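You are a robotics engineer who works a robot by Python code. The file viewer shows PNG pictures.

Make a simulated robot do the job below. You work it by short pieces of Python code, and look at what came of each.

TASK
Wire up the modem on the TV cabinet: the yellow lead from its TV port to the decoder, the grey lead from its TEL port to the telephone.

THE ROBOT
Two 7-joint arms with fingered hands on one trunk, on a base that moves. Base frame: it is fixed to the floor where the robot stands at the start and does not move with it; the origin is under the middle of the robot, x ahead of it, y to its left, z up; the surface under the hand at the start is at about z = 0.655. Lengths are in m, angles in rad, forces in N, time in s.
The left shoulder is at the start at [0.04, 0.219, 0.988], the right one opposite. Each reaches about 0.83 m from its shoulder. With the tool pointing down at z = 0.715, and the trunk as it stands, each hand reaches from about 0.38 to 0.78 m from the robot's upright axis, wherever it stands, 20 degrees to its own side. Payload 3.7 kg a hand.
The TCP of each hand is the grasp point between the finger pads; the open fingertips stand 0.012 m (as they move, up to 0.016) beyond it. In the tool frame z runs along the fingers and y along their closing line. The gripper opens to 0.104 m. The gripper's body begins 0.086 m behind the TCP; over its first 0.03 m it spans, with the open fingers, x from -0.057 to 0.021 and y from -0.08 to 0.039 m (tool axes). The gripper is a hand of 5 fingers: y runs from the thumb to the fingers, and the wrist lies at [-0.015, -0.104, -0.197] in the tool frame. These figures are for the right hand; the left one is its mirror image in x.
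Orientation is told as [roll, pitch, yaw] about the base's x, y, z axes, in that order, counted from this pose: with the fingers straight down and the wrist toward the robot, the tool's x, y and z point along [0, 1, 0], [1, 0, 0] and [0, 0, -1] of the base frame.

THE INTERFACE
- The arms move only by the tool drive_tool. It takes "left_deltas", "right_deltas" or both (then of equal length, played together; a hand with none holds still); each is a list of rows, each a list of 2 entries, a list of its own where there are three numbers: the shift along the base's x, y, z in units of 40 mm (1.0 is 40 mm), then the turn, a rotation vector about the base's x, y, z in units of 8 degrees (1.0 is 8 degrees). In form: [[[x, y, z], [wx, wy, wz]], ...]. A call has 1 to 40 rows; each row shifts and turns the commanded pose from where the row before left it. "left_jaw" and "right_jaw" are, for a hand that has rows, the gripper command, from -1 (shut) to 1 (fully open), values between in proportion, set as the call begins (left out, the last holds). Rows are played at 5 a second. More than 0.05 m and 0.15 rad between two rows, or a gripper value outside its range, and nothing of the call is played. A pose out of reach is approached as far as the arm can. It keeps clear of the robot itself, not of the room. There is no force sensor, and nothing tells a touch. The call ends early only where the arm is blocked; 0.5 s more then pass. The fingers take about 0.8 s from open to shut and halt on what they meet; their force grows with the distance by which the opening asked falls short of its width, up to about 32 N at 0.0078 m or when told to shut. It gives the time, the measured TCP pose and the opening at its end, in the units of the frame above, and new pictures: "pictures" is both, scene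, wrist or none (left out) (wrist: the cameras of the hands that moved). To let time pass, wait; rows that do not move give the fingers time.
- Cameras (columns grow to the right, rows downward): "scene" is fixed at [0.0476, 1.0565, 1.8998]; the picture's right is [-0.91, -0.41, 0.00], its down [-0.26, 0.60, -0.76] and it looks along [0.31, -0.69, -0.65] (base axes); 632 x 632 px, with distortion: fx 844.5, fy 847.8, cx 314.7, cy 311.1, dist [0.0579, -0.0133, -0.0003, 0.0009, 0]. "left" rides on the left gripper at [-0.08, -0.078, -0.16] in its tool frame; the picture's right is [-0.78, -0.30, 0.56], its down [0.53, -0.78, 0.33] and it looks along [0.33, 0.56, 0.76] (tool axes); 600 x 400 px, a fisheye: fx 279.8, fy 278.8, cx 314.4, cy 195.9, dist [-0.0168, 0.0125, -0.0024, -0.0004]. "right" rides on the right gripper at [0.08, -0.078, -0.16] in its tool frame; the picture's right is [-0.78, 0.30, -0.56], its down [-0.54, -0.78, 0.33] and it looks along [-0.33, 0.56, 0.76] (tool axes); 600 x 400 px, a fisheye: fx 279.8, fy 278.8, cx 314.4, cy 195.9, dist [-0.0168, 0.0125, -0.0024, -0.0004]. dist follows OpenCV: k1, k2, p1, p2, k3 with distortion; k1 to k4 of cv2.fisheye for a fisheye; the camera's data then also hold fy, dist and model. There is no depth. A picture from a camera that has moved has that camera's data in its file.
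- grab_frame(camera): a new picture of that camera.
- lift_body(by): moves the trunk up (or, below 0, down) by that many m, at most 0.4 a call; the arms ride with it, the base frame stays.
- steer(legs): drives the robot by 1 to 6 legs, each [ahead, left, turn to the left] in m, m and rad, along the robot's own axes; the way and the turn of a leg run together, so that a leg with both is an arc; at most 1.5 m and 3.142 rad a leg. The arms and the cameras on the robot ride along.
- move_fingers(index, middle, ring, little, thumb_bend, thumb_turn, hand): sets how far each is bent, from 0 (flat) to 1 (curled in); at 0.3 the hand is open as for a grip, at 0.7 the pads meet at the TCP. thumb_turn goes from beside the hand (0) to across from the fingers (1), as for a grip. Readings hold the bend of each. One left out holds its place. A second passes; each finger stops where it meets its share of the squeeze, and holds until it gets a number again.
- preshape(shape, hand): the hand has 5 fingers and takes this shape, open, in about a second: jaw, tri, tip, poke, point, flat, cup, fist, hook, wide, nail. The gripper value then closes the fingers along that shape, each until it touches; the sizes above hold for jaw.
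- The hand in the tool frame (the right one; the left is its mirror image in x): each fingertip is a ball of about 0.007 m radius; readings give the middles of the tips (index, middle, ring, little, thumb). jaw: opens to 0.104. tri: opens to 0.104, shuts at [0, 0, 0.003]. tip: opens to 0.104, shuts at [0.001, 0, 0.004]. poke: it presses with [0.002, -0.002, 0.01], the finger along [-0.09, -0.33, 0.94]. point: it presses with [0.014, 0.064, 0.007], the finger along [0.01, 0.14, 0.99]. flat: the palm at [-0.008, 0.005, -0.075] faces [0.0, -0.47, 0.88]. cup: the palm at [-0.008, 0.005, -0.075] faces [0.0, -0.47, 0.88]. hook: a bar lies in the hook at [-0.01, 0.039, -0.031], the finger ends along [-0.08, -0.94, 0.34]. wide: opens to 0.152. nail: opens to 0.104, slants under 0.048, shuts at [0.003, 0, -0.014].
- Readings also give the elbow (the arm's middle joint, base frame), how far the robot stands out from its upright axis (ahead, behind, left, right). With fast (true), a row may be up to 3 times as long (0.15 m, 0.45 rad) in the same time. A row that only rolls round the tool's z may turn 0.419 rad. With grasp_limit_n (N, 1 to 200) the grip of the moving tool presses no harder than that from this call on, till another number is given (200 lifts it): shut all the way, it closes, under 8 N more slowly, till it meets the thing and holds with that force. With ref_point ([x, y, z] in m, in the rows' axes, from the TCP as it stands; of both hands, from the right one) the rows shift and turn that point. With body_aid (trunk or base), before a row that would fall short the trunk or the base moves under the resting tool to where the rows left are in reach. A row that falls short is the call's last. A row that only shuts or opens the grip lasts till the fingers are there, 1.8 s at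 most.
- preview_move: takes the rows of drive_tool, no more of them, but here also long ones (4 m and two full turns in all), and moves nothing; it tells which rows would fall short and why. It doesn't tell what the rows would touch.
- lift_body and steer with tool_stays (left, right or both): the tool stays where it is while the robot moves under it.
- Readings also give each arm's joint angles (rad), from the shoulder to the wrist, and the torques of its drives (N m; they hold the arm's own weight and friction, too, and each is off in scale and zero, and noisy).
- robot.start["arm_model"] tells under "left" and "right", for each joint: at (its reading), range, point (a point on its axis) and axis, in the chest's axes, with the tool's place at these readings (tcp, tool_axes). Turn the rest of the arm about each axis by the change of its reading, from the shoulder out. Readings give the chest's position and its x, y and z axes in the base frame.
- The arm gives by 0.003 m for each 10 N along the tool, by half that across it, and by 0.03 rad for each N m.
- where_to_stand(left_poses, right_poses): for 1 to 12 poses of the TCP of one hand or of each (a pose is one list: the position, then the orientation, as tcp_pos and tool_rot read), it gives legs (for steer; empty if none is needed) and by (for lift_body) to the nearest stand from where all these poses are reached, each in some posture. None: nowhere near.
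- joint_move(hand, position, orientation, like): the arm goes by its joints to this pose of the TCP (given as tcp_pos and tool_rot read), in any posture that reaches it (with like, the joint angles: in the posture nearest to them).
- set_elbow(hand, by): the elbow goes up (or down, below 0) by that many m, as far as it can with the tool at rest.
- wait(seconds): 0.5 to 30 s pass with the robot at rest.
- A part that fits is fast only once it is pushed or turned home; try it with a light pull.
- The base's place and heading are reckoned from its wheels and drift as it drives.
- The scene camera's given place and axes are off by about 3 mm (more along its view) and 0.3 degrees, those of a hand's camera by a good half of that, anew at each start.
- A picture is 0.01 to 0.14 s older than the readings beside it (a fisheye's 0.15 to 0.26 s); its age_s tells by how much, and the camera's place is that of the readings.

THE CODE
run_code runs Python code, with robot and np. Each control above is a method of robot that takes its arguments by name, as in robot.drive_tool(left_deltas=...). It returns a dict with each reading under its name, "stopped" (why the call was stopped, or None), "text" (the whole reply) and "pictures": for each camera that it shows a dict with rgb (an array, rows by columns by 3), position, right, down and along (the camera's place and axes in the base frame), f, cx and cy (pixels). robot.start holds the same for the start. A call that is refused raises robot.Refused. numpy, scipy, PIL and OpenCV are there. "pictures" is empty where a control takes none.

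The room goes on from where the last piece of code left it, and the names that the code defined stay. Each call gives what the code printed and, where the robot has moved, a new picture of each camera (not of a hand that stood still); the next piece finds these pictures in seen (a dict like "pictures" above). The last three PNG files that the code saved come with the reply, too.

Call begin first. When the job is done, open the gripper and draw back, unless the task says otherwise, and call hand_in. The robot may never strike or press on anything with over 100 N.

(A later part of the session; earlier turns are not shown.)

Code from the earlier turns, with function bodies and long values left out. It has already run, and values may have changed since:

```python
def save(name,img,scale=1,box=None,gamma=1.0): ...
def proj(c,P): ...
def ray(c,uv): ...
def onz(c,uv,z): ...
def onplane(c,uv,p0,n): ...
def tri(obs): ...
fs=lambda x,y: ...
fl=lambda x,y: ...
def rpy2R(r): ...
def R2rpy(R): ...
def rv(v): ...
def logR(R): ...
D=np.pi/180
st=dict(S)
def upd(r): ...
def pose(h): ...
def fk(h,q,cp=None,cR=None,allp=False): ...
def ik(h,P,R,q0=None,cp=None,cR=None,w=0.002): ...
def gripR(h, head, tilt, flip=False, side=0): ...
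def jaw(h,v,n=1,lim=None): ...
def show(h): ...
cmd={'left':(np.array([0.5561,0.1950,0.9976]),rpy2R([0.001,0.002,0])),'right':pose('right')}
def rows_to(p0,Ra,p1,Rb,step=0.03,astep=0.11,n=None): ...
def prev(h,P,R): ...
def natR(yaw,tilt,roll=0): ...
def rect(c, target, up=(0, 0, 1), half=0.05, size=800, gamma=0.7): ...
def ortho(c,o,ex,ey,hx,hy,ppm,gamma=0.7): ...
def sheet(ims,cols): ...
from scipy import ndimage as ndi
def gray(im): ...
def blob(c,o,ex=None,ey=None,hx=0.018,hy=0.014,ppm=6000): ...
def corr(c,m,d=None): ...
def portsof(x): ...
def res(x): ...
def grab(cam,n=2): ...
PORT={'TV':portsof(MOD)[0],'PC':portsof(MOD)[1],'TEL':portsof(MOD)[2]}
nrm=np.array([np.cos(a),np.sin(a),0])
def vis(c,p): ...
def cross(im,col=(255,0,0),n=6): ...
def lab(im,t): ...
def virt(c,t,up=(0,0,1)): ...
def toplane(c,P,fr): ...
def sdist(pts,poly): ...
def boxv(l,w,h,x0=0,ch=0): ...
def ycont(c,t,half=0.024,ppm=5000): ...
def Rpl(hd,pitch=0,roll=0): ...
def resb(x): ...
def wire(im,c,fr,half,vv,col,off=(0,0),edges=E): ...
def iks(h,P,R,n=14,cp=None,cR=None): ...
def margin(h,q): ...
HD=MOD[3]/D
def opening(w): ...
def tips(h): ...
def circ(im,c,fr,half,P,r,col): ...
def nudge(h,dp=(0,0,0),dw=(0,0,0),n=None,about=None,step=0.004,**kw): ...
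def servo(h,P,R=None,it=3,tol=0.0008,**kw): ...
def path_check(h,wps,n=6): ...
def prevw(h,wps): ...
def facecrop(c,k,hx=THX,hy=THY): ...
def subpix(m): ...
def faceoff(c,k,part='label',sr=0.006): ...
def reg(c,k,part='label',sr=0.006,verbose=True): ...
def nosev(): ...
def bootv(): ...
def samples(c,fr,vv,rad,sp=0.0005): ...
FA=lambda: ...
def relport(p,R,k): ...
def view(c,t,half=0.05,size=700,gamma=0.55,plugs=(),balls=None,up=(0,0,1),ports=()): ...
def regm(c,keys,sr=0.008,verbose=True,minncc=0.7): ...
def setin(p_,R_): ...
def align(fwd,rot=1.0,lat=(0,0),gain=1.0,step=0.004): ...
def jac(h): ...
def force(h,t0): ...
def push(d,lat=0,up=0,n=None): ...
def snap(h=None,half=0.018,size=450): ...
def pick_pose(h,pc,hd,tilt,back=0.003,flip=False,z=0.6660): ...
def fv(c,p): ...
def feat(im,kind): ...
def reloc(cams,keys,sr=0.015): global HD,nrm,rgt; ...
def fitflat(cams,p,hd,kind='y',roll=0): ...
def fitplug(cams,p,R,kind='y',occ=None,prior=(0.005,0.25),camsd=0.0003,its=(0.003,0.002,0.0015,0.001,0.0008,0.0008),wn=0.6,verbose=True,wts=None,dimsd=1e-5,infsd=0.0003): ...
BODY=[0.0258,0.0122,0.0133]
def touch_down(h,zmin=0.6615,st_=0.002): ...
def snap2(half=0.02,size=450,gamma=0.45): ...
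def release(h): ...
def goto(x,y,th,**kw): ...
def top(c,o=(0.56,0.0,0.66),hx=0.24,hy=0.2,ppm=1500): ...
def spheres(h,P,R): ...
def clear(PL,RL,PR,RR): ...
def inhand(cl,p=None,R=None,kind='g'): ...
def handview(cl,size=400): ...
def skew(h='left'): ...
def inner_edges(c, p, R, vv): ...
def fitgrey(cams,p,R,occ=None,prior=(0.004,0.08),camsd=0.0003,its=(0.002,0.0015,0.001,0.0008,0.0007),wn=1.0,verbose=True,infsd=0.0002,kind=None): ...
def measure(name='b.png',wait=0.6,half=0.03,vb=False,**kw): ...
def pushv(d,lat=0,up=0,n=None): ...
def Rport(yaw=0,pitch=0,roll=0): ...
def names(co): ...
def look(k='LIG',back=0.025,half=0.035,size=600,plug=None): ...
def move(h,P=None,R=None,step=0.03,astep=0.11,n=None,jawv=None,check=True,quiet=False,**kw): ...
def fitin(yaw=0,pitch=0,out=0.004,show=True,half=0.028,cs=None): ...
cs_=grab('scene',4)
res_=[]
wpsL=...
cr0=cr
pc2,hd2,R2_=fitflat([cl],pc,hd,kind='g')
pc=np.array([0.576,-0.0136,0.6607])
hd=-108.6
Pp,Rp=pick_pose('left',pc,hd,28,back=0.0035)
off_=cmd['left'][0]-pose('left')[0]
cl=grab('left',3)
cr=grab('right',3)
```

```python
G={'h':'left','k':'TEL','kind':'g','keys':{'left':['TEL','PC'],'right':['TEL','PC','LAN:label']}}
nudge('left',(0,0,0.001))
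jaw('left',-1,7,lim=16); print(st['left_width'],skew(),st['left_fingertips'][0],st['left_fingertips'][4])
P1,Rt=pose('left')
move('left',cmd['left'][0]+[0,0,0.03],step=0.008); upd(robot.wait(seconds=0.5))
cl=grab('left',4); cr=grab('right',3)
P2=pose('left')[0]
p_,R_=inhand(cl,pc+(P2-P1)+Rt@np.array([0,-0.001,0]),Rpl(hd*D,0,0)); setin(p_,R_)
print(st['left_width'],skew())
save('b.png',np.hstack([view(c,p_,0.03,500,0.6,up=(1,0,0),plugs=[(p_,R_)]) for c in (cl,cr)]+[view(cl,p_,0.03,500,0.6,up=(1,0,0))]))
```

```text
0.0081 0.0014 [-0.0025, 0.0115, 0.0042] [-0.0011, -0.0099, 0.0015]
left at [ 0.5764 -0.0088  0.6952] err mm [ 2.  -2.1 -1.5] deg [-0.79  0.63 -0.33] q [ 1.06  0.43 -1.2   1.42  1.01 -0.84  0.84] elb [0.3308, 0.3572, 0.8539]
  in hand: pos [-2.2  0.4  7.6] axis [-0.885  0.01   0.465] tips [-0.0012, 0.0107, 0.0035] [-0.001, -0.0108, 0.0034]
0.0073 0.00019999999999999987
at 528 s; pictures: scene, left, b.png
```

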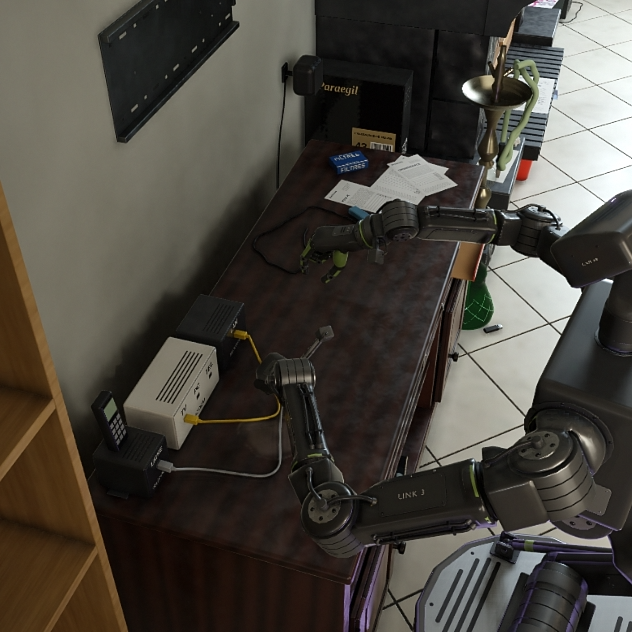

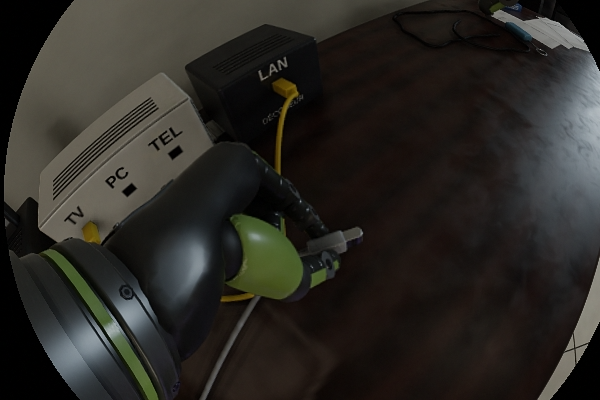

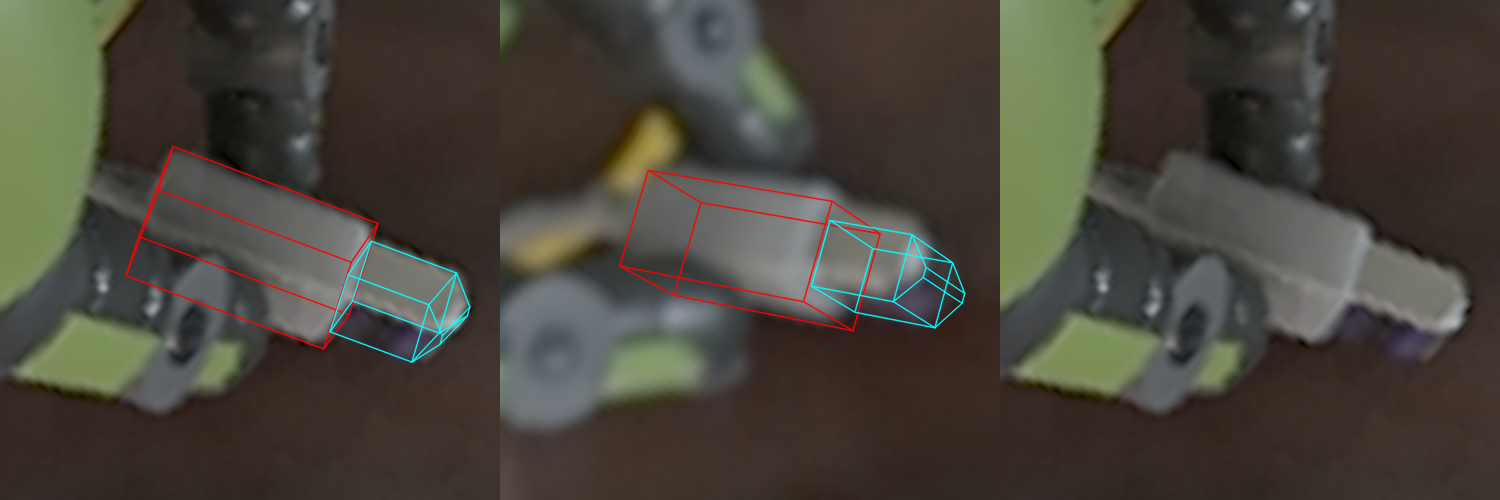

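```python
def ymask(c):
    im=c['rgb'].astype(float); r_,g_,b_=im[...,0],im[...,1],im[...,2]
    return (r_>60)&(r_>1.9*b_)&(g_>1.6*b_)&(r_>=g_*0.98)&(r_<1.45*g_)
ms=[ndi.distance_transform_edt(~ymask(c)) for c in (cr0,cs_)]
xs,ys,zs=np.meshgrid(np.arange(0.56,0.73,0.002),np.arange(-0.1,0.2,0.002),np.arange(0.656,0.712,0.002),indexing='ij')
Pts=np.c_[xs.ravel(),ys.ravel(),zs.ravel()]; ok=np.ones(len(Pts),bool)
for c,m in zip((cr0,cs_),ms):
    uv=proj(c,Pts); ok&=ndi.map_coordinates(m,[uv[:,1],uv[:,0]],order=1,mode='constant',cval=9)<0.4
Y=Pts[ok]; print(len(Y))
YL=[]
for x_ in np.arange(0.58,0.70,0.01):
    s_=Y[(abs(Y[:,0]-x_)<0.005)&(Y[:,1]>0.04)]
    if len(s_): YL.append(s_.mean(0)); print(np.round(s_.mean(0),3),np.round(s_.std(0),3))
YL=np.array(YL)
def target(k,fwd,up=0,lat=0,head=None,roll=-90):
    Rw=Rpl((HD if head is None else head)*D,0,roll*D); F=FA()
    pcen=PORT[k]+F@np.array([fwd,lat,up])-Rw[:,0]*(BODY[0]/2+0.0135)
    Rt=Rw@G['Rin'].T; return pcen-Rt@G['pin'],Rt
for fw in (-0.02,0.0135):
    Pt,Rt=target('TEL',fw); print(fw,Pt); print(np.round((YL-Pt)@Rt,3)); print('TV plug',np.round((np.array([PORT['TV']-nrm*d_ for d_ in (0,0.026,0.035)])-Pt)@Rt,3))
```

```text
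2337
[0.577 0.044 0.696] [0.001 0.003 0.007]
[0.593 0.064 0.659] [0.001 0.003 0.003]
[0.6   0.076 0.663] [0.003 0.006 0.005]
[0.61  0.092 0.671] [0.003 0.006 0.005]
[0.62  0.106 0.68 ] [0.003 0.005 0.005]
[0.63  0.118 0.687] [0.003 0.004 0.004]
[0.639 0.128 0.692] [0.003 0.004 0.003]
[0.651 0.138 0.696] [0.003 0.003 0.003]
[0.66  0.145 0.699] [0.003 0.003 0.003]
[0.67  0.152 0.701] [0.003 0.002 0.002]
[0.679 0.157 0.702] [0.003 0.002 0.002]
[0.691 0.161 0.704] [0.003 0.003 0.004]
-0.02 [0.6855 0.0455 0.7055]
[[ 0.091  0.008 -0.06 ]
 [ 0.067  0.045 -0.067]
 [ 0.054  0.042 -0.073]
 [ 0.037  0.033 -0.081]
 [ 0.021  0.025 -0.087]
 [ 0.006  0.018 -0.091]
 [-0.007  0.013 -0.094]
 [-0.022  0.009 -0.096]
 [-0.034  0.007 -0.097]
 [-0.046  0.005 -0.097]
 [-0.057  0.003 -0.096]
 [-0.069  0.001 -0.093]]
TV plug [[-0.099  0.001 -0.078]
 [-0.076  0.001 -0.09 ]
 [-0.068  0.001 -0.094]]
0.0135 [0.7188 0.0491 0.7055]
[[ 0.121  0.008 -0.075]
 [ 0.096  0.045 -0.082]
 [ 0.084  0.041 -0.089]
 [ 0.067  0.033 -0.096]
 [ 0.051  0.025 -0.103]
 [ 0.036  0.017 -0.107]
 [ 0.022  0.012 -0.11 ]
 [ 0.007  0.009 -0.112]
 [-0.005  0.007 -0.112]
 [-0.017  0.004 -0.112]
 [-0.027  0.003 -0.112]
 [-0.039  0.001 -0.108]]
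TV plug [[-0.07   0.001 -0.093]
 [-0.047  0.    -0.105]
 [-0.039  0.    -0.109]]
at 528 s; pictures: none, as the robot has not moved
```

```python
def at(pcen,head,roll):
    Rt=Rpl(head*D,0,roll*D)@G['Rin'].T; return np.array(pcen)-Rt@G['pin'],Rt
ST=[at((0.582,-0.008,0.715),-88,-5),at((0.595,0.0,0.735),-60,-25),at((0.625,0.01,0.75),-30,-52),at((0.66,0.018,0.755),-5,-78),target('TEL',-0.02,up=0.045,lat=-0.02),target('TEL',-0.016,lat=-0.018),target('TEL',0.0135)]
path_check('left',ST,n=2); prevw('left',ST)
print([round(clear(P_,R_,*cmd['right']),3) for P_,R_ in ST],[round(clear(P_,R_,np.array([0.70,-0.06,0.785]),natR(25,33)),3) for P_,R_ in ST])
ims=[]
for P_,R_ in ST[:2]:
    move('left',P_,R_,step=0.008,astep=0.06); upd(robot.wait(seconds=0.5)); cl=grab('left',2); ims.append(handview(cl)); print(skew(),st['left_width'])
save('b.png',np.hstack(ims))
```

```text
0.0 [ 1.07  0.42 -1.18  1.49  0.85 -0.97  1.12] [0.33 0.35 0.86] [0.5  0.11 0.88]
0.0 [ 1.13  0.41 -1.23  1.51  0.78 -1.08  1.37] [0.34 0.35 0.87] [0.49 0.1  0.9 ]
0.0 [ 1.23  0.39 -1.3   1.45  0.9  -1.18  1.64] [0.35 0.34 0.9 ] [0.5  0.09 0.92]
0.0 [ 1.33  0.36 -1.37  1.36  1.06 -1.25  1.86] [0.36 0.33 0.92] [0.52 0.09 0.94]
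0.0 [ 1.32  0.36 -1.32  1.27  1.2  -1.25  2.04] [0.36 0.33 0.92] [0.55 0.11 0.94]
0.0 [ 1.29  0.37 -1.25  1.2   1.31 -1.24  2.23] [0.36 0.34 0.91] [0.56 0.13 0.94]
0.0 [ 1.11  0.36 -0.96  1.21  1.2  -1.23  2.37] [0.34 0.34 0.87] [0.57 0.16 0.92]
0.0 [ 0.89  0.24 -0.56  1.24  0.98 -1.27  2.46] [0.31 0.31 0.81] [0.56 0.18 0.89]
0.0 [ 0.82  0.17 -0.42  1.21  0.91 -1.21  2.46] [0.3  0.29 0.79] [0.56 0.18 0.87]
0.0 [ 0.78  0.11 -0.33  1.17  0.87 -1.12  2.47] [0.3  0.27 0.78] [0.56 0.18 0.85]
0.0 [ 0.77  0.12 -0.36  1.12  0.9  -1.06  2.43] [0.29 0.28 0.78] [0.57 0.18 0.83]
0.0 [ 0.77  0.13 -0.39  1.06  0.95 -1.    2.39] [0.29 0.28 0.78] [0.57 0.18 0.81]
0.0 [ 0.82  0.16 -0.44  0.97  1.03 -0.96  2.35] [0.3  0.29 0.79] [0.58 0.19 0.81]
0.0 [ 0.89  0.19 -0.53  0.87  1.15 -0.92  2.3 ] [0.32 0.29 0.81] [0.6  0.2  0.81]
25 every row is in reach
left fingertips at the last pose, as now bent (base frame): [[0.725, 0.045, 0.694], [0.681, 0.092, 0.706], [0.664, 0.087, 0.708], [0.651, 0.084, 0.708], [0.724, 0.046, 0.716]]
[np.float64(0.101), np.float64(0.147), np.float64(0.176), np.float64(0.185), np.float64(0.196), np.float64(0.215), np.float64(0.241)] [np.float64(0.012), np.float64(0.054), np.float64(0.063), np.float64(0.049), np.float64(0.043), np.float64(0.069), np.float64(0.086)]
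left at [ 0.5857 -0.0036  0.7229] err mm [ 3.7 -1.1  2.2] deg [-0.72  0.07 -0.44] q [ 1.09  0.39 -1.17  1.5   0.78 -1.08  1.32] elb [0.3357, 0.3485, 0.8607]
0.00039999999999999986 0.0082
left at [0.5968 0.0043 0.7403] err mm [ 2.7 -1.5  0. ] deg [-1.04 -0.23 -0.  ] q [ 1.14  0.3  -1.07  1.36  0.86 -1.39  1.74] elb [0.3461, 0.3131, 0.8721]
0.0006999999999999999 0.0082
at 533 s; pictures: scene, left, b.png
```

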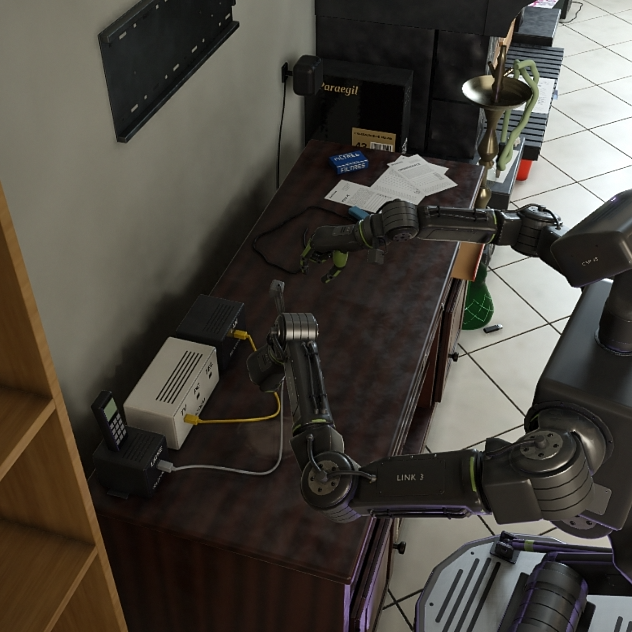

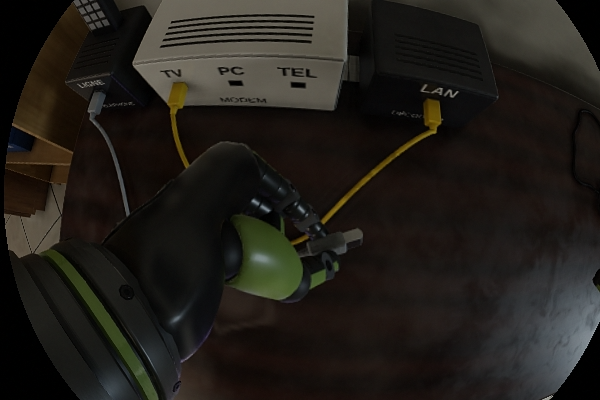

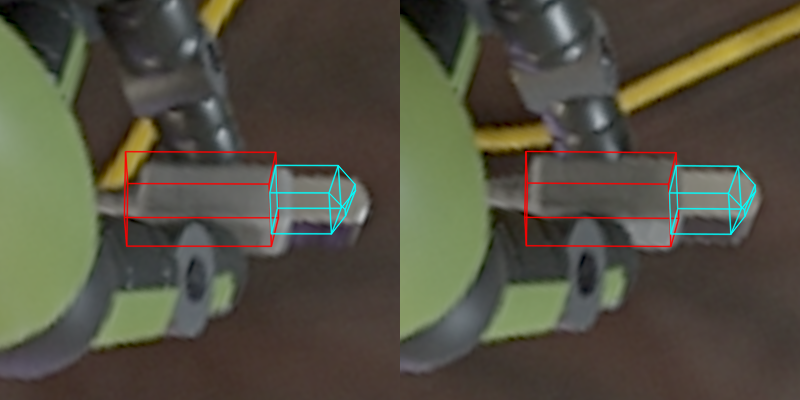

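```python
ims=[]
for P_,R_ in ST[2:4]:
    move('left',P_,R_,step=0.008,astep=0.06); upd(robot.wait(seconds=0.5)); cl=grab('left',2); ims.append(handview(cl)); print(skew(),st['left_width'])
    if abs(skew())>0.004: break
save('b.png',np.hstack(ims))
save('a.png',grab('scene',3)['rgb'],3,(80,270,380,520),0.6)
```

```text
left at [0.6262 0.0143 0.7527] err mm [ 3.8 -2.1 -1. ] deg [-0.74 -0.85  0.24] q [ 1.09  0.26 -0.84  1.2   1.   -1.44  2.13] elb [0.3405, 0.3083, 0.8601]
0.0006999999999999999 0.0082
left at [0.659  0.0227 0.754 ] err mm [ 4.  -1.2 -2.5] deg [-0.03 -0.69  0.67] q [ 0.92  0.28 -0.65  1.23  1.04 -1.2   2.49] elb [0.3158, 0.3202, 0.8177]
0.0006999999999999999 0.0082
at 539 s; pictures: scene, left, b.png, a.png
```

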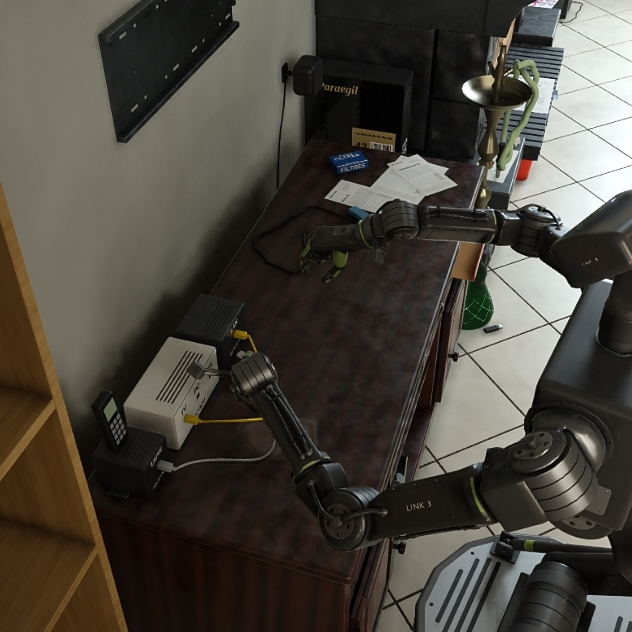

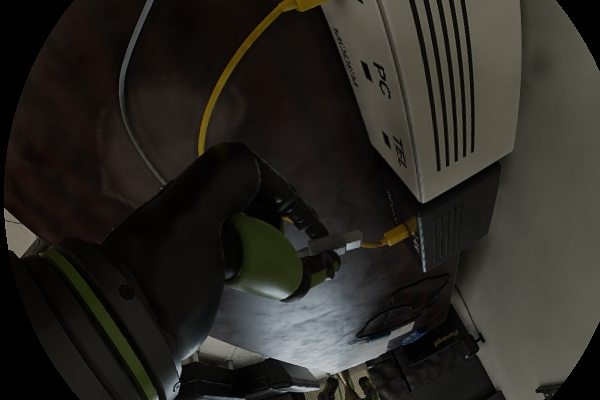

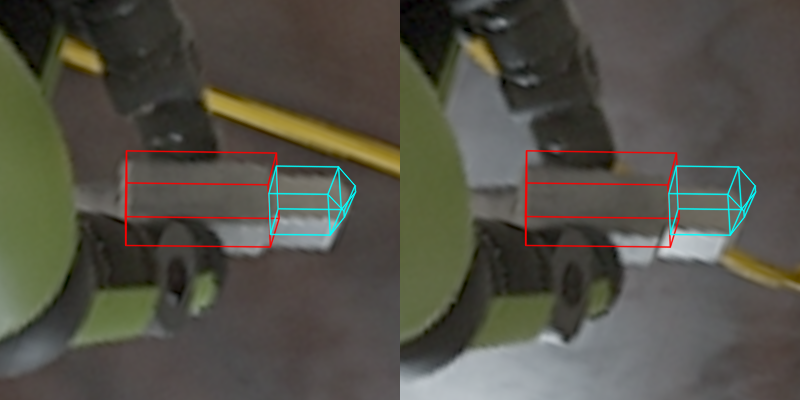

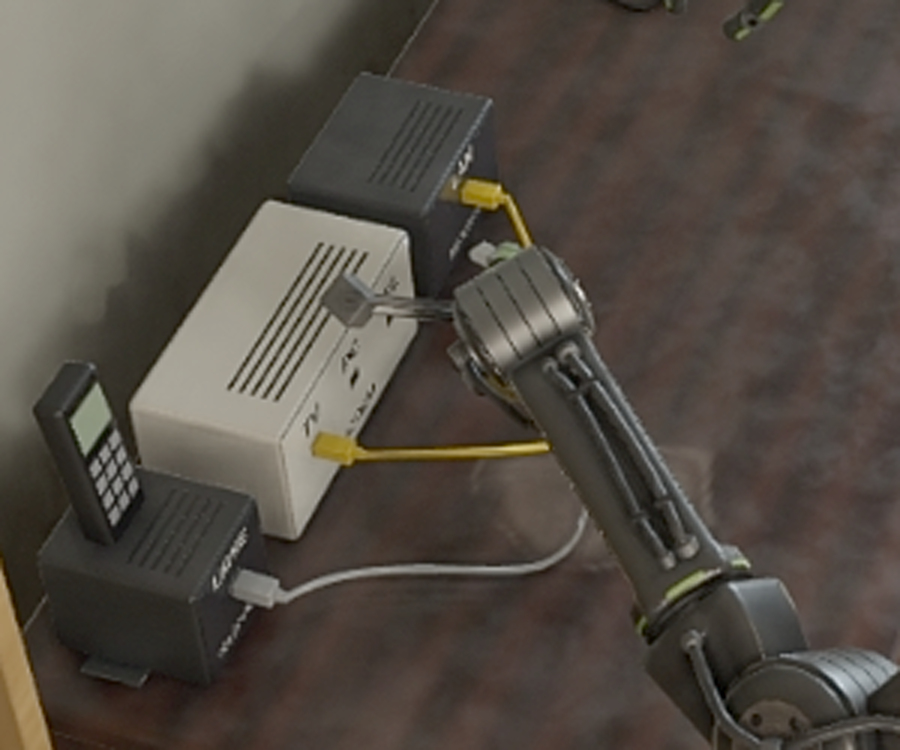

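```python
cs_=grab('scene',3)
b_=onz(cs_,np.array([179,450.]),0.6545); print('corner',b_,[ (z_,np.round(proj(cs_,np.array([b_[0],b_[1],z_]))[0],1)) for z_ in (0.74,0.75,0.76)])
Pf,Rf=target('TEL',0.0135); print('cam final',Pf+Rf@np.array([-0.08,-0.078,-0.16]))
move('left',*ST[4],step=0.008,astep=0.06); print(skew())
wpsR=[((0.66,-0.14,0.81),natR(20,28)),((0.695,-0.065,0.79),natR(25,33))]
print([round(clear(*cmd['left'],np.array(P_),R_),3) for P_,R_ in wpsR])
for P_,R_ in wpsR: move('right',P_,R_,step=0.02)
upd(robot.wait(seconds=0.6))
cl=grab('left',4); cr=grab('right',4)
reloc([cl,cr],['TEL','PC','LAN:label'],sr=0.008)
save('b.png',np.hstack([view(c,PORT['TEL']-nrm*0.03+[0,0,0.02],0.07,700,0.5,ports=[PORT['TEL'],PORT['PC']]) for c in (cl,cr)]))
```

```text
corner [0.7084 0.2028 0.6545] [(0.74, array([174.2, 419.4])), (0.75, array([173.6, 415.6])), (0.76, array([173. , 411.9]))]
cam final [0.6952 0.2264 0.7835]
left at [0.6915 0.0235 0.7496] err mm [ 3.8 -2.1 -0.9] deg [-0.06 -0.73  0.76] q [ 0.84  0.23 -0.56  1.17  1.01 -0.98  2.58] elb [0.3051, 0.3035, 0.7964]
0.0015999999999999999
[np.float64(0.128), np.float64(0.049)]
right at [ 0.6584 -0.1386  0.8122] err mm [-1.6  1.4  2.2] deg [-0.26 -0.17 -0.17] q [ 1.13  0.66 -1.05  1.52  0.77 -0.7   0.47] elb [0.2426, -0.373, 0.8882]
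right at [ 0.6937 -0.0632  0.7913] err mm [-1.3  1.8  1.3] deg [-0.27  0.12  0.09] q [ 1.12  0.46 -1.1   1.31  0.72 -0.52  0.42] elb [0.2796, -0.3182, 0.874]
reloc 2 [ 1.2  -1.57] -0.06 rms px 0.41 [('l', 'TEL'), ('l', 'PC')]
reloc 2 [ 0.18 -0.21] -0.05 rms px 0.44 [('l', 'TEL'), ('l', 'PC')]
at 544 s; pictures: scene, right, left, b.png
```

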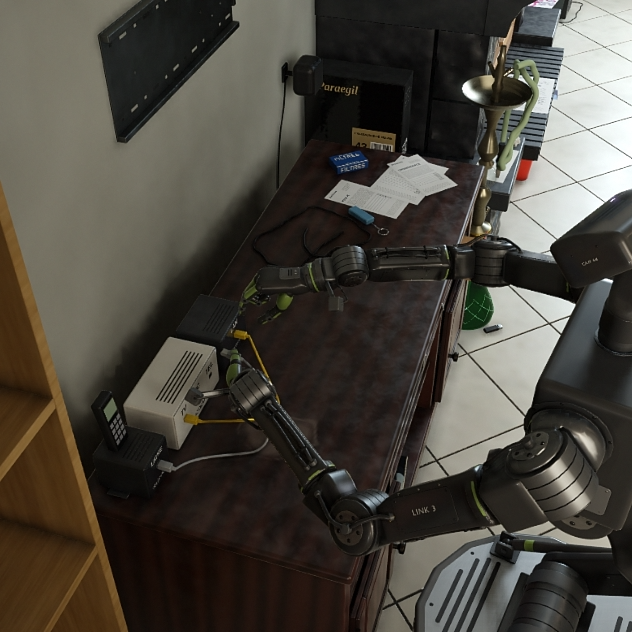

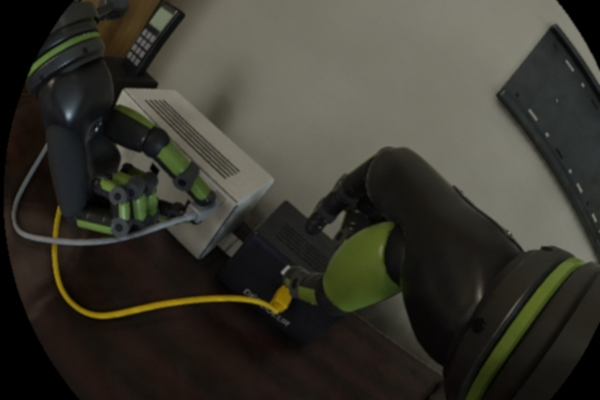

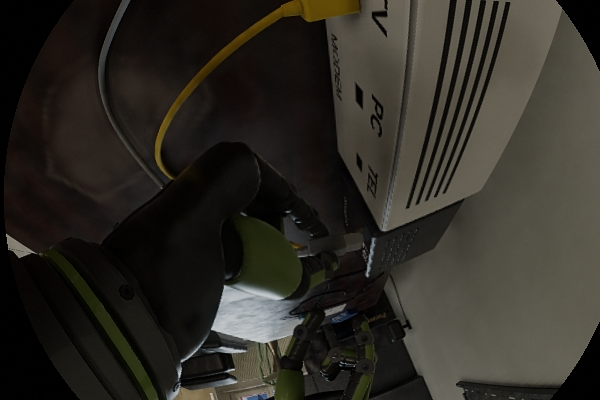

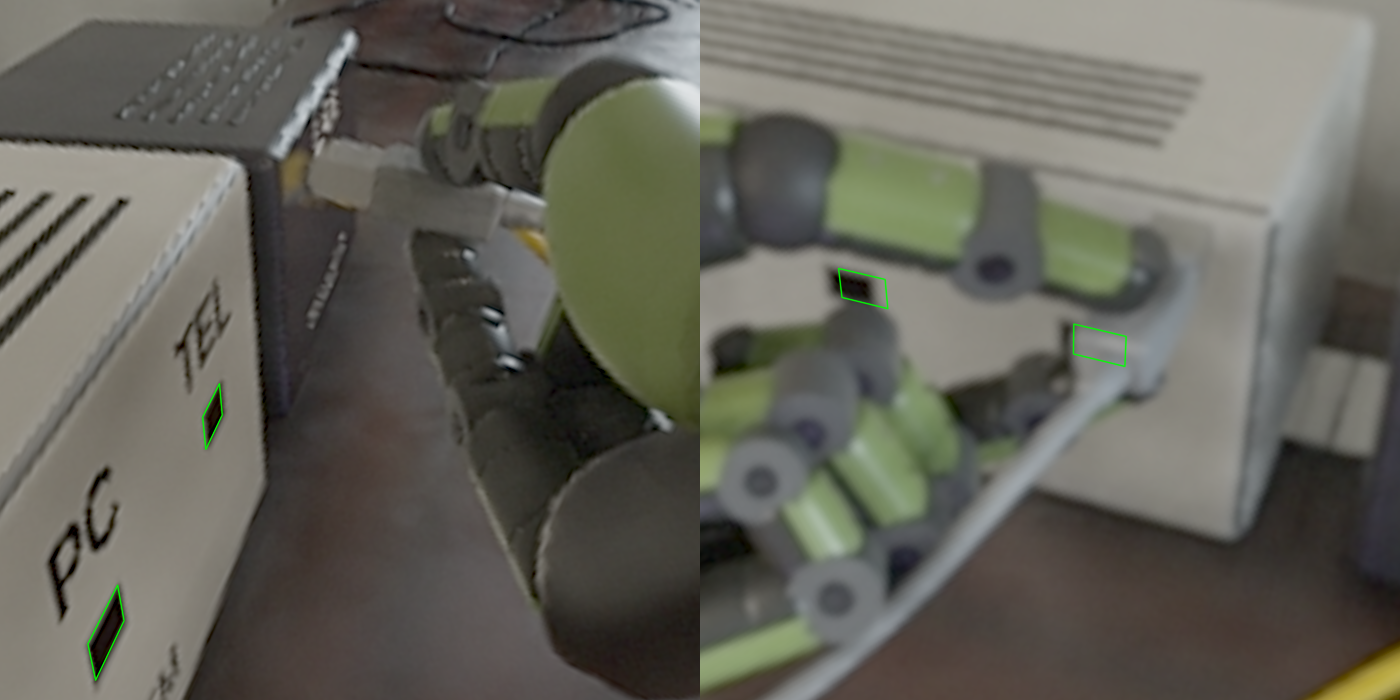

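```python
F=FA()
nudge('left',F@np.array([-0.001,0.0,-0.038]),step=0.005); print(skew(),np.round((pose('left')[0]-cmd['left'][0])*1e3,1))
G['keys']={'left':['TEL','PC'],'right':['TEL','PC']}
d=measure(vb=True,half=0.035)
save('a.png',G['cs'][1]['rgb'],2,None,0.6)
```

```text
0.0015999999999999999 [ 3.5 -0.4 -0.7]
  regm left t [ 1.56 -1.84 -2.53] r [ 0.14  0.03 -0.07] [('TEL', 0.89, [-0.0, -0.0]), ('PC', 0.9, [0.1, 0.1])]
  regm right t [ 0.75 -2.28 -0.58] r [ 0.03  0.   -0.09] [('TEL', 0.88, [-0.0, 0.0]), ('PC', 0.9, [0.1, -0.1])]
  fit n [73, 54, 24, 18, 55, 8, 43, 0] offs [-0. -0.  0.  0.] infl [-0.01  0.01]
  in-hand change mm [-0.3 -0.1  0.5] deg [3.4 1.4 6.6] lag [ 3.1 -1.4 -0.6] skew 0.0016
TEL tip fwd/left/up mm [-18.68 -19.93  10.34] yaw -0.4 pitch(up) 8.2 roll 0.0
at 547 s; pictures: scene, left, b.png, a.png
```

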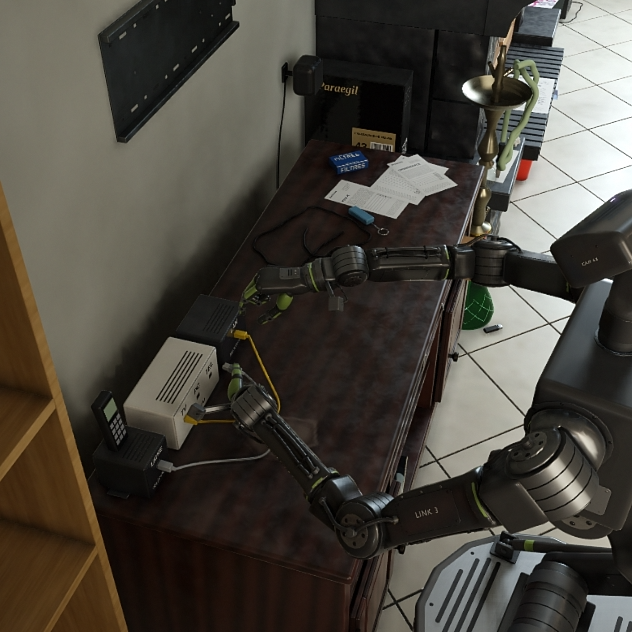

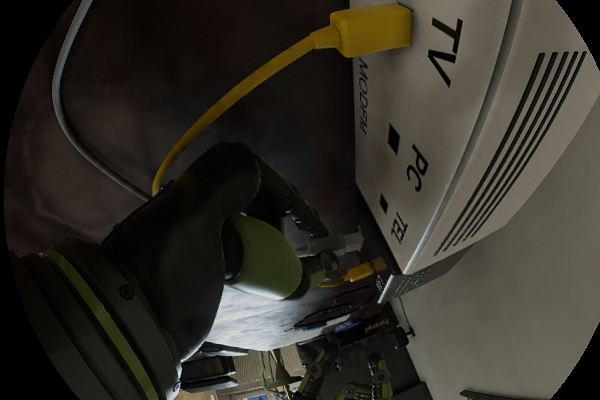

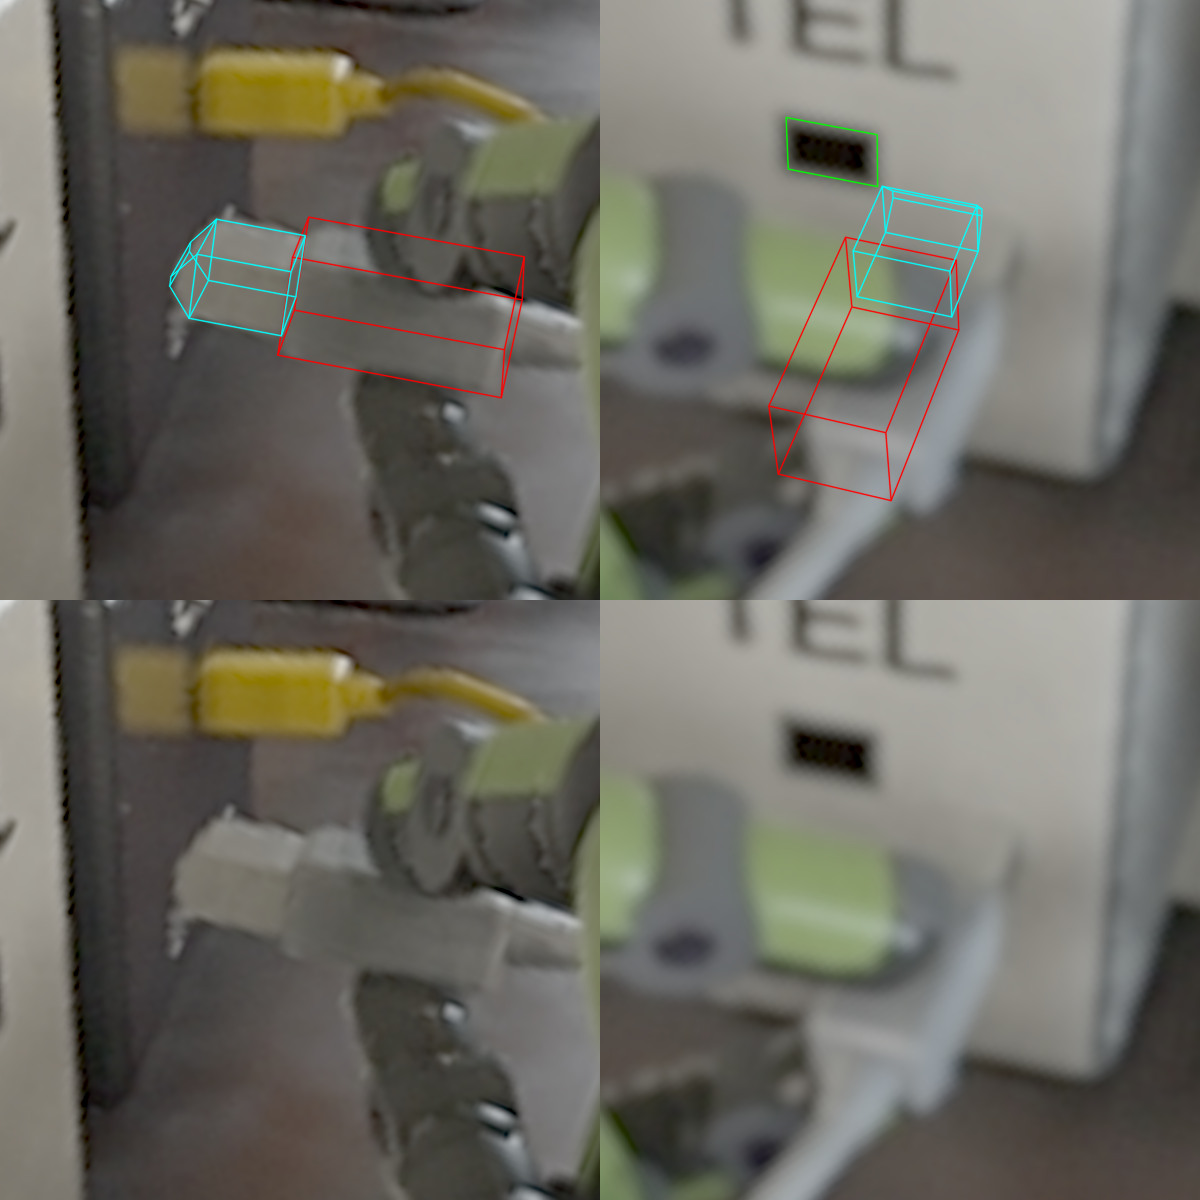

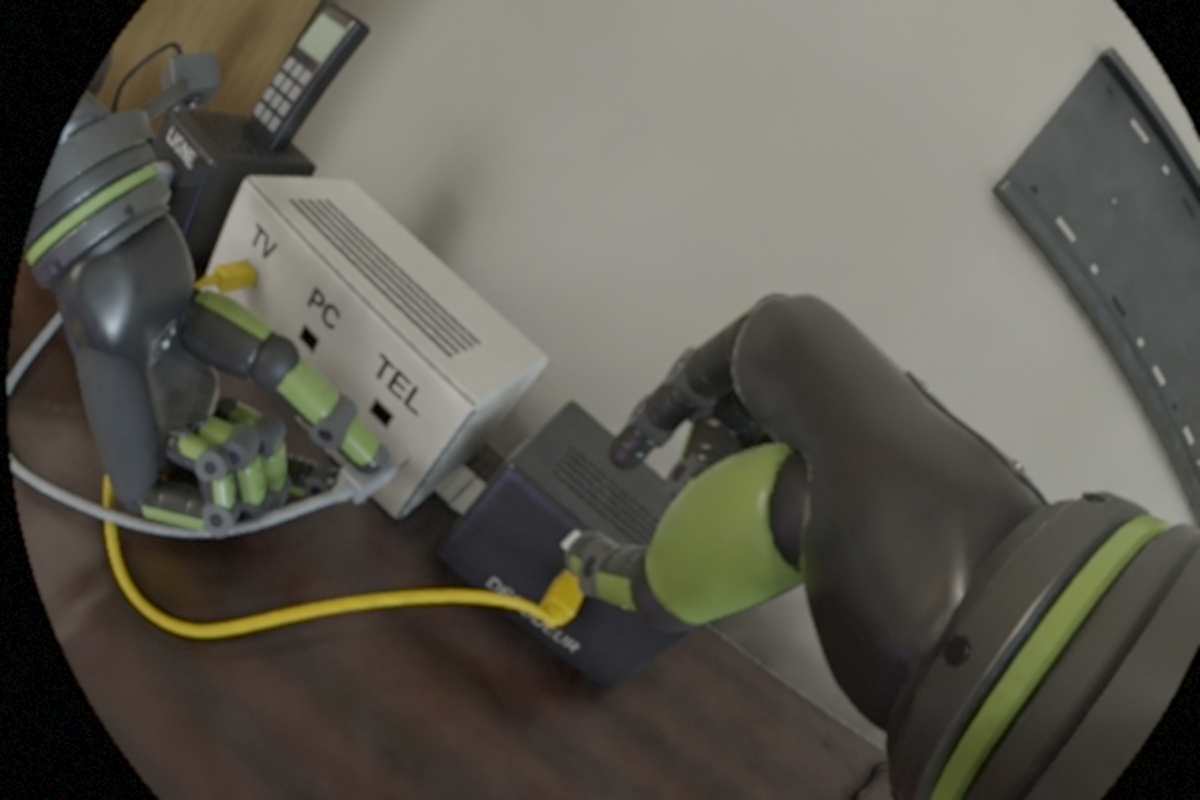

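```python
cs=G['cs']; P1,Rt=pose('left'); th=tips('left')[4]
u_=G['p']-cs[0]['position']; u_/=np.linalg.norm(u_)
outs=[]
for s_ in (0.004,0.006):
    p_,R_=fitgrey(cs,G['p']+u_*s_,G['R'],occ=[(th+u_*0.005+[0,0,-0.001],0.009),(th-Rt[:,2]*0.007-Rt[:,1]*0.006,0.01)],its=(0.0015,0.001,0.0008,0.0007))
    relport(p_,R_,'TEL'); outs.append((p_,R_)); print(np.round(Rt.T@(p_-P1)*1e3,1))
save('b.png',np.vstack([np.hstack([view(c,p_+nrm*0.008,0.03,600,0.45,plugs=[o],ports=[PORT['TEL']]) for c in cs]) for o in outs]))
```

```text
fit n [71, 53, 24, 18, 77, 26, 59, 8] offs [-0.  -0.1 -0.1  0.1] infl [0.08 0.35]
TEL tip fwd/left/up mm [-17.92 -24.73   8.61] yaw -1.5 pitch(up) 8.0 roll -1.1
[-1.1  2.  12.2]
  fit n [72, 54, 24, 18, 79, 27, 60, 8] offs [-0.  -0.1 -0.1  0.1] infl [0.1  0.32]
TEL tip fwd/left/up mm [-17.88 -25.16   8.42] yaw -1.6 pitch(up) 8.1 roll -0.6
[-0.9  2.2 12.5]
at 547 s; pictures: b.png
```

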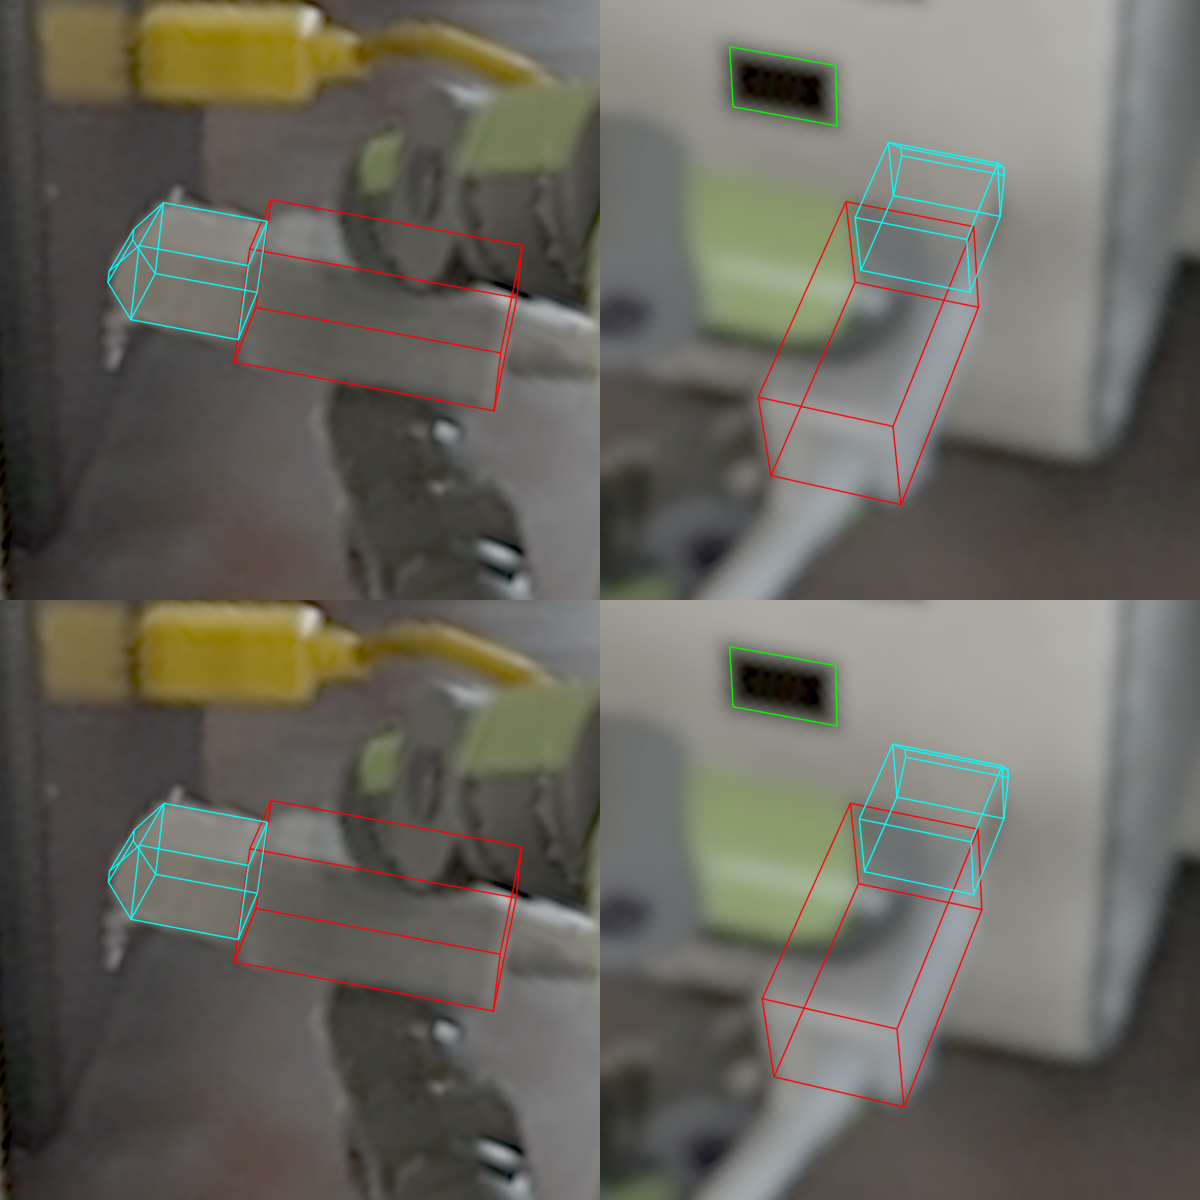

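```python
setin(*outs[1])
align(-0.014,rot=(0.5,0.9,0.7),lat=(-0.003,0.001),step=0.004)
d=measure(vb=True)
save('a.png',G['cs'][1]['rgb'],2,None,0.6)
```

```text
align move mm [ 3.9 22.2 -7.4] deg [0.4 7.3 1.2]
  regm left t [ 0.1  -2.56 -2.35] r [ 0.19  0.04 -0.1 ] [('TEL', 0.83, [-0.0, -0.0]), ('PC', 0.93, [0.1, 0.1])]
  regm right t [ 0.8  -2.33 -0.49] r [-0.   -0.   -0.06] [('TEL', 0.82, [-0.0, 0.0]), ('PC', 0.88, [0.1, -0.0])]
  fit n [69, 54, 17, 18, 60, 7, 59, 0] offs [ 0.  0.  0. -0.] infl [0.03 0.33]
  in-hand change mm [ 1.2 -2.3 -0.7] deg [ 1.5  1.4 -0.8] lag [ 3.6 -1.6 -2.2] skew 0.0016
TEL tip fwd/left/up mm [-14.64  -3.92   1.67] yaw -2.0 pitch(up) 0.6 roll -2.2
at 549 s; pictures: scene, left, b.png, a.png
```

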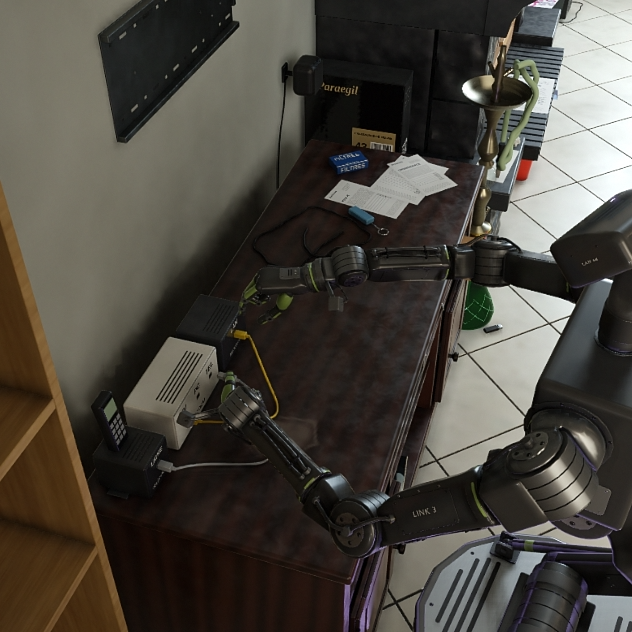

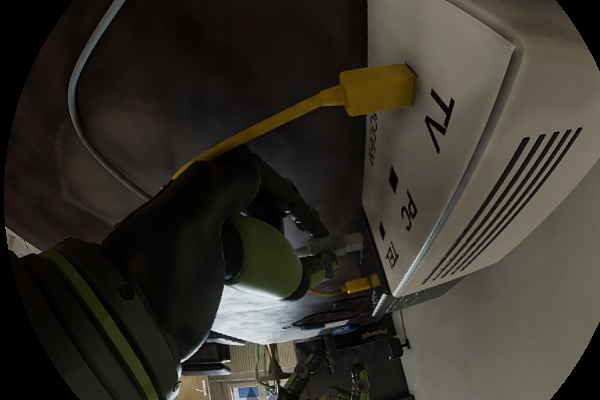

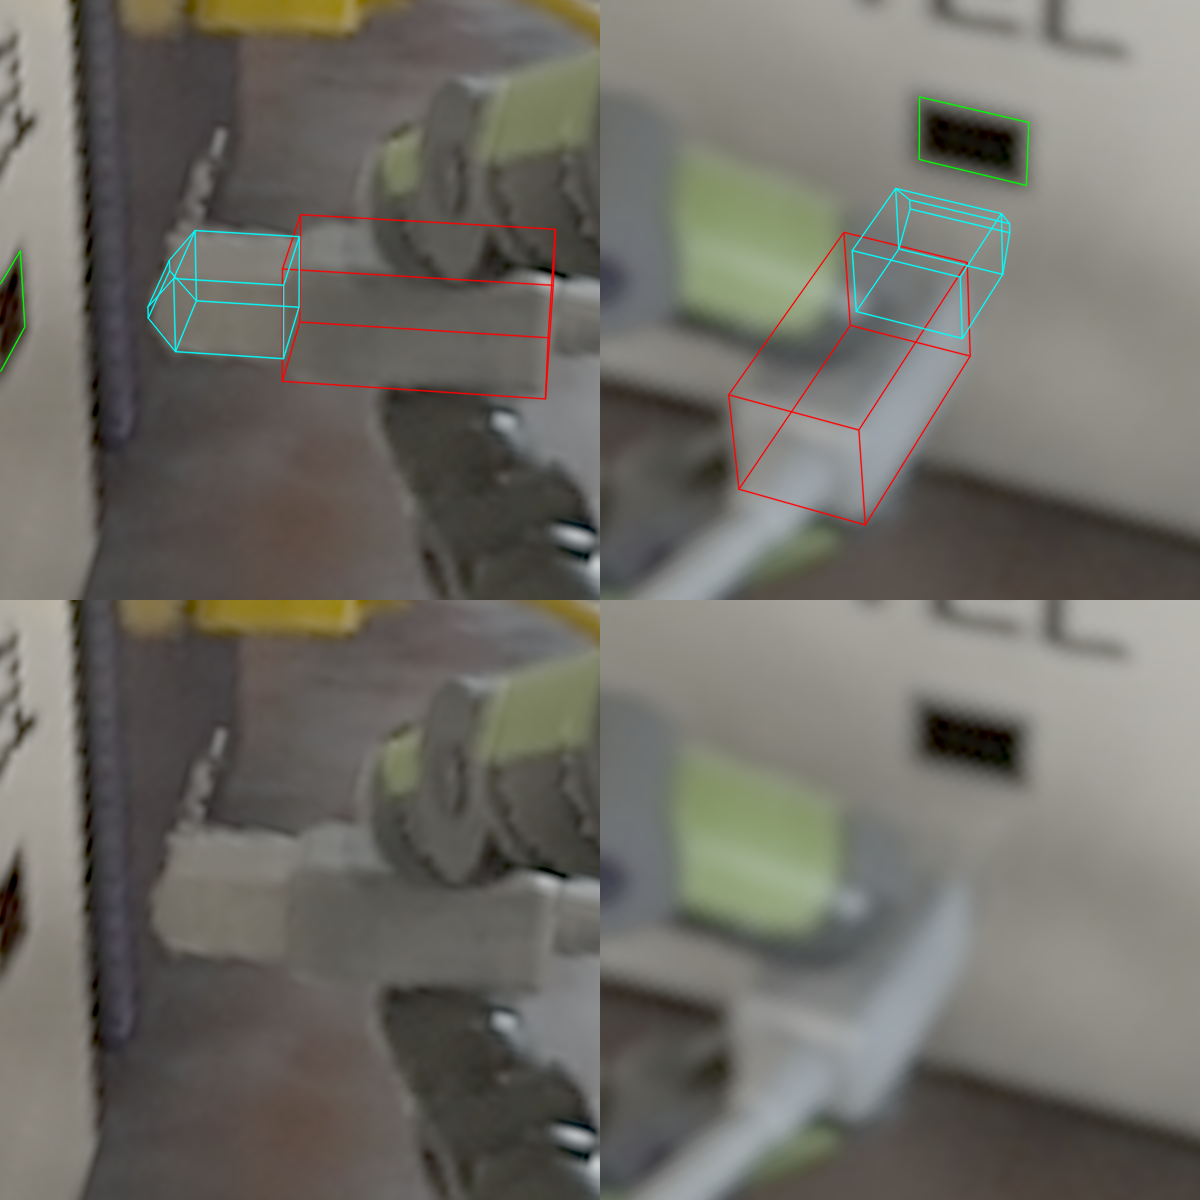

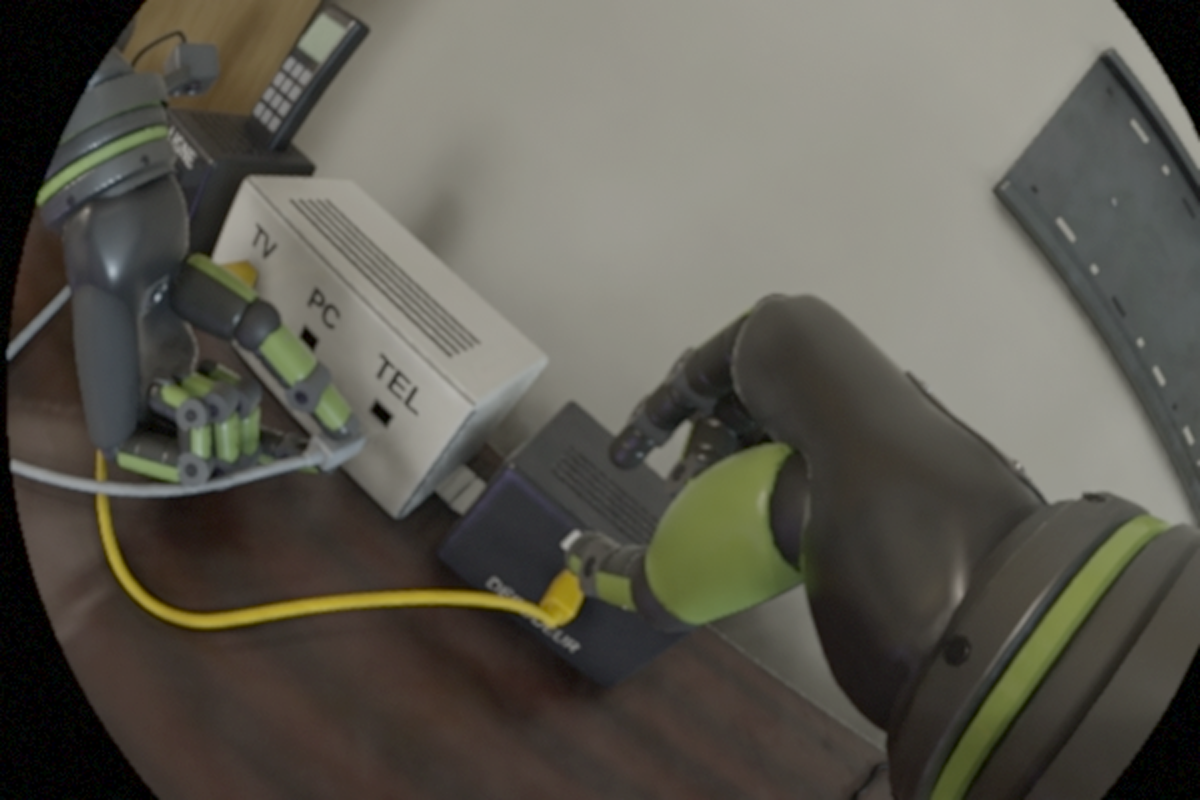

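```python
align(-0.007,rot=(0.5,0.6,0.7))
d=measure(vb=True)
Pq,Rq=pose('left'); print('cam at end',Pq+Rq@np.array([-0.08,-0.078,-0.16])+nrm*0.025)
```

```text
align move mm [ 7.6  3.9 -1.7] deg [1.1 0.3 1.4]
  regm left t [ 1.3  -2.06 -2.23] r [ 0.19  0.03 -0.09] [('TEL', 0.74, [-0.0, -0.0]), ('PC', 0.89, [0.1, 0.1])]
  regm right t [ 0.73 -2.29 -0.45] r [-0.04 -0.01 -0.03] [('TEL', 0.74, [0.0, 0.0])]
  fit n [75, 53, 24, 18, 56, 21, 57, 0] offs [-0.1 -0.2 -0.2  0.2] infl [0.1  0.31]
  in-hand change mm [-0.4  1.7 -1. ] deg [-1.  -1.2  1.3] lag [ 4.2 -2.4 -0. ] skew 0.0016
TEL tip fwd/left/up mm [-6.71  0.69  0.66] yaw 0.4 pitch(up) 0.6 roll 0.4
cam at end [0.7013 0.2272 0.7905]
at 550 s; pictures: scene, left, b.png
```

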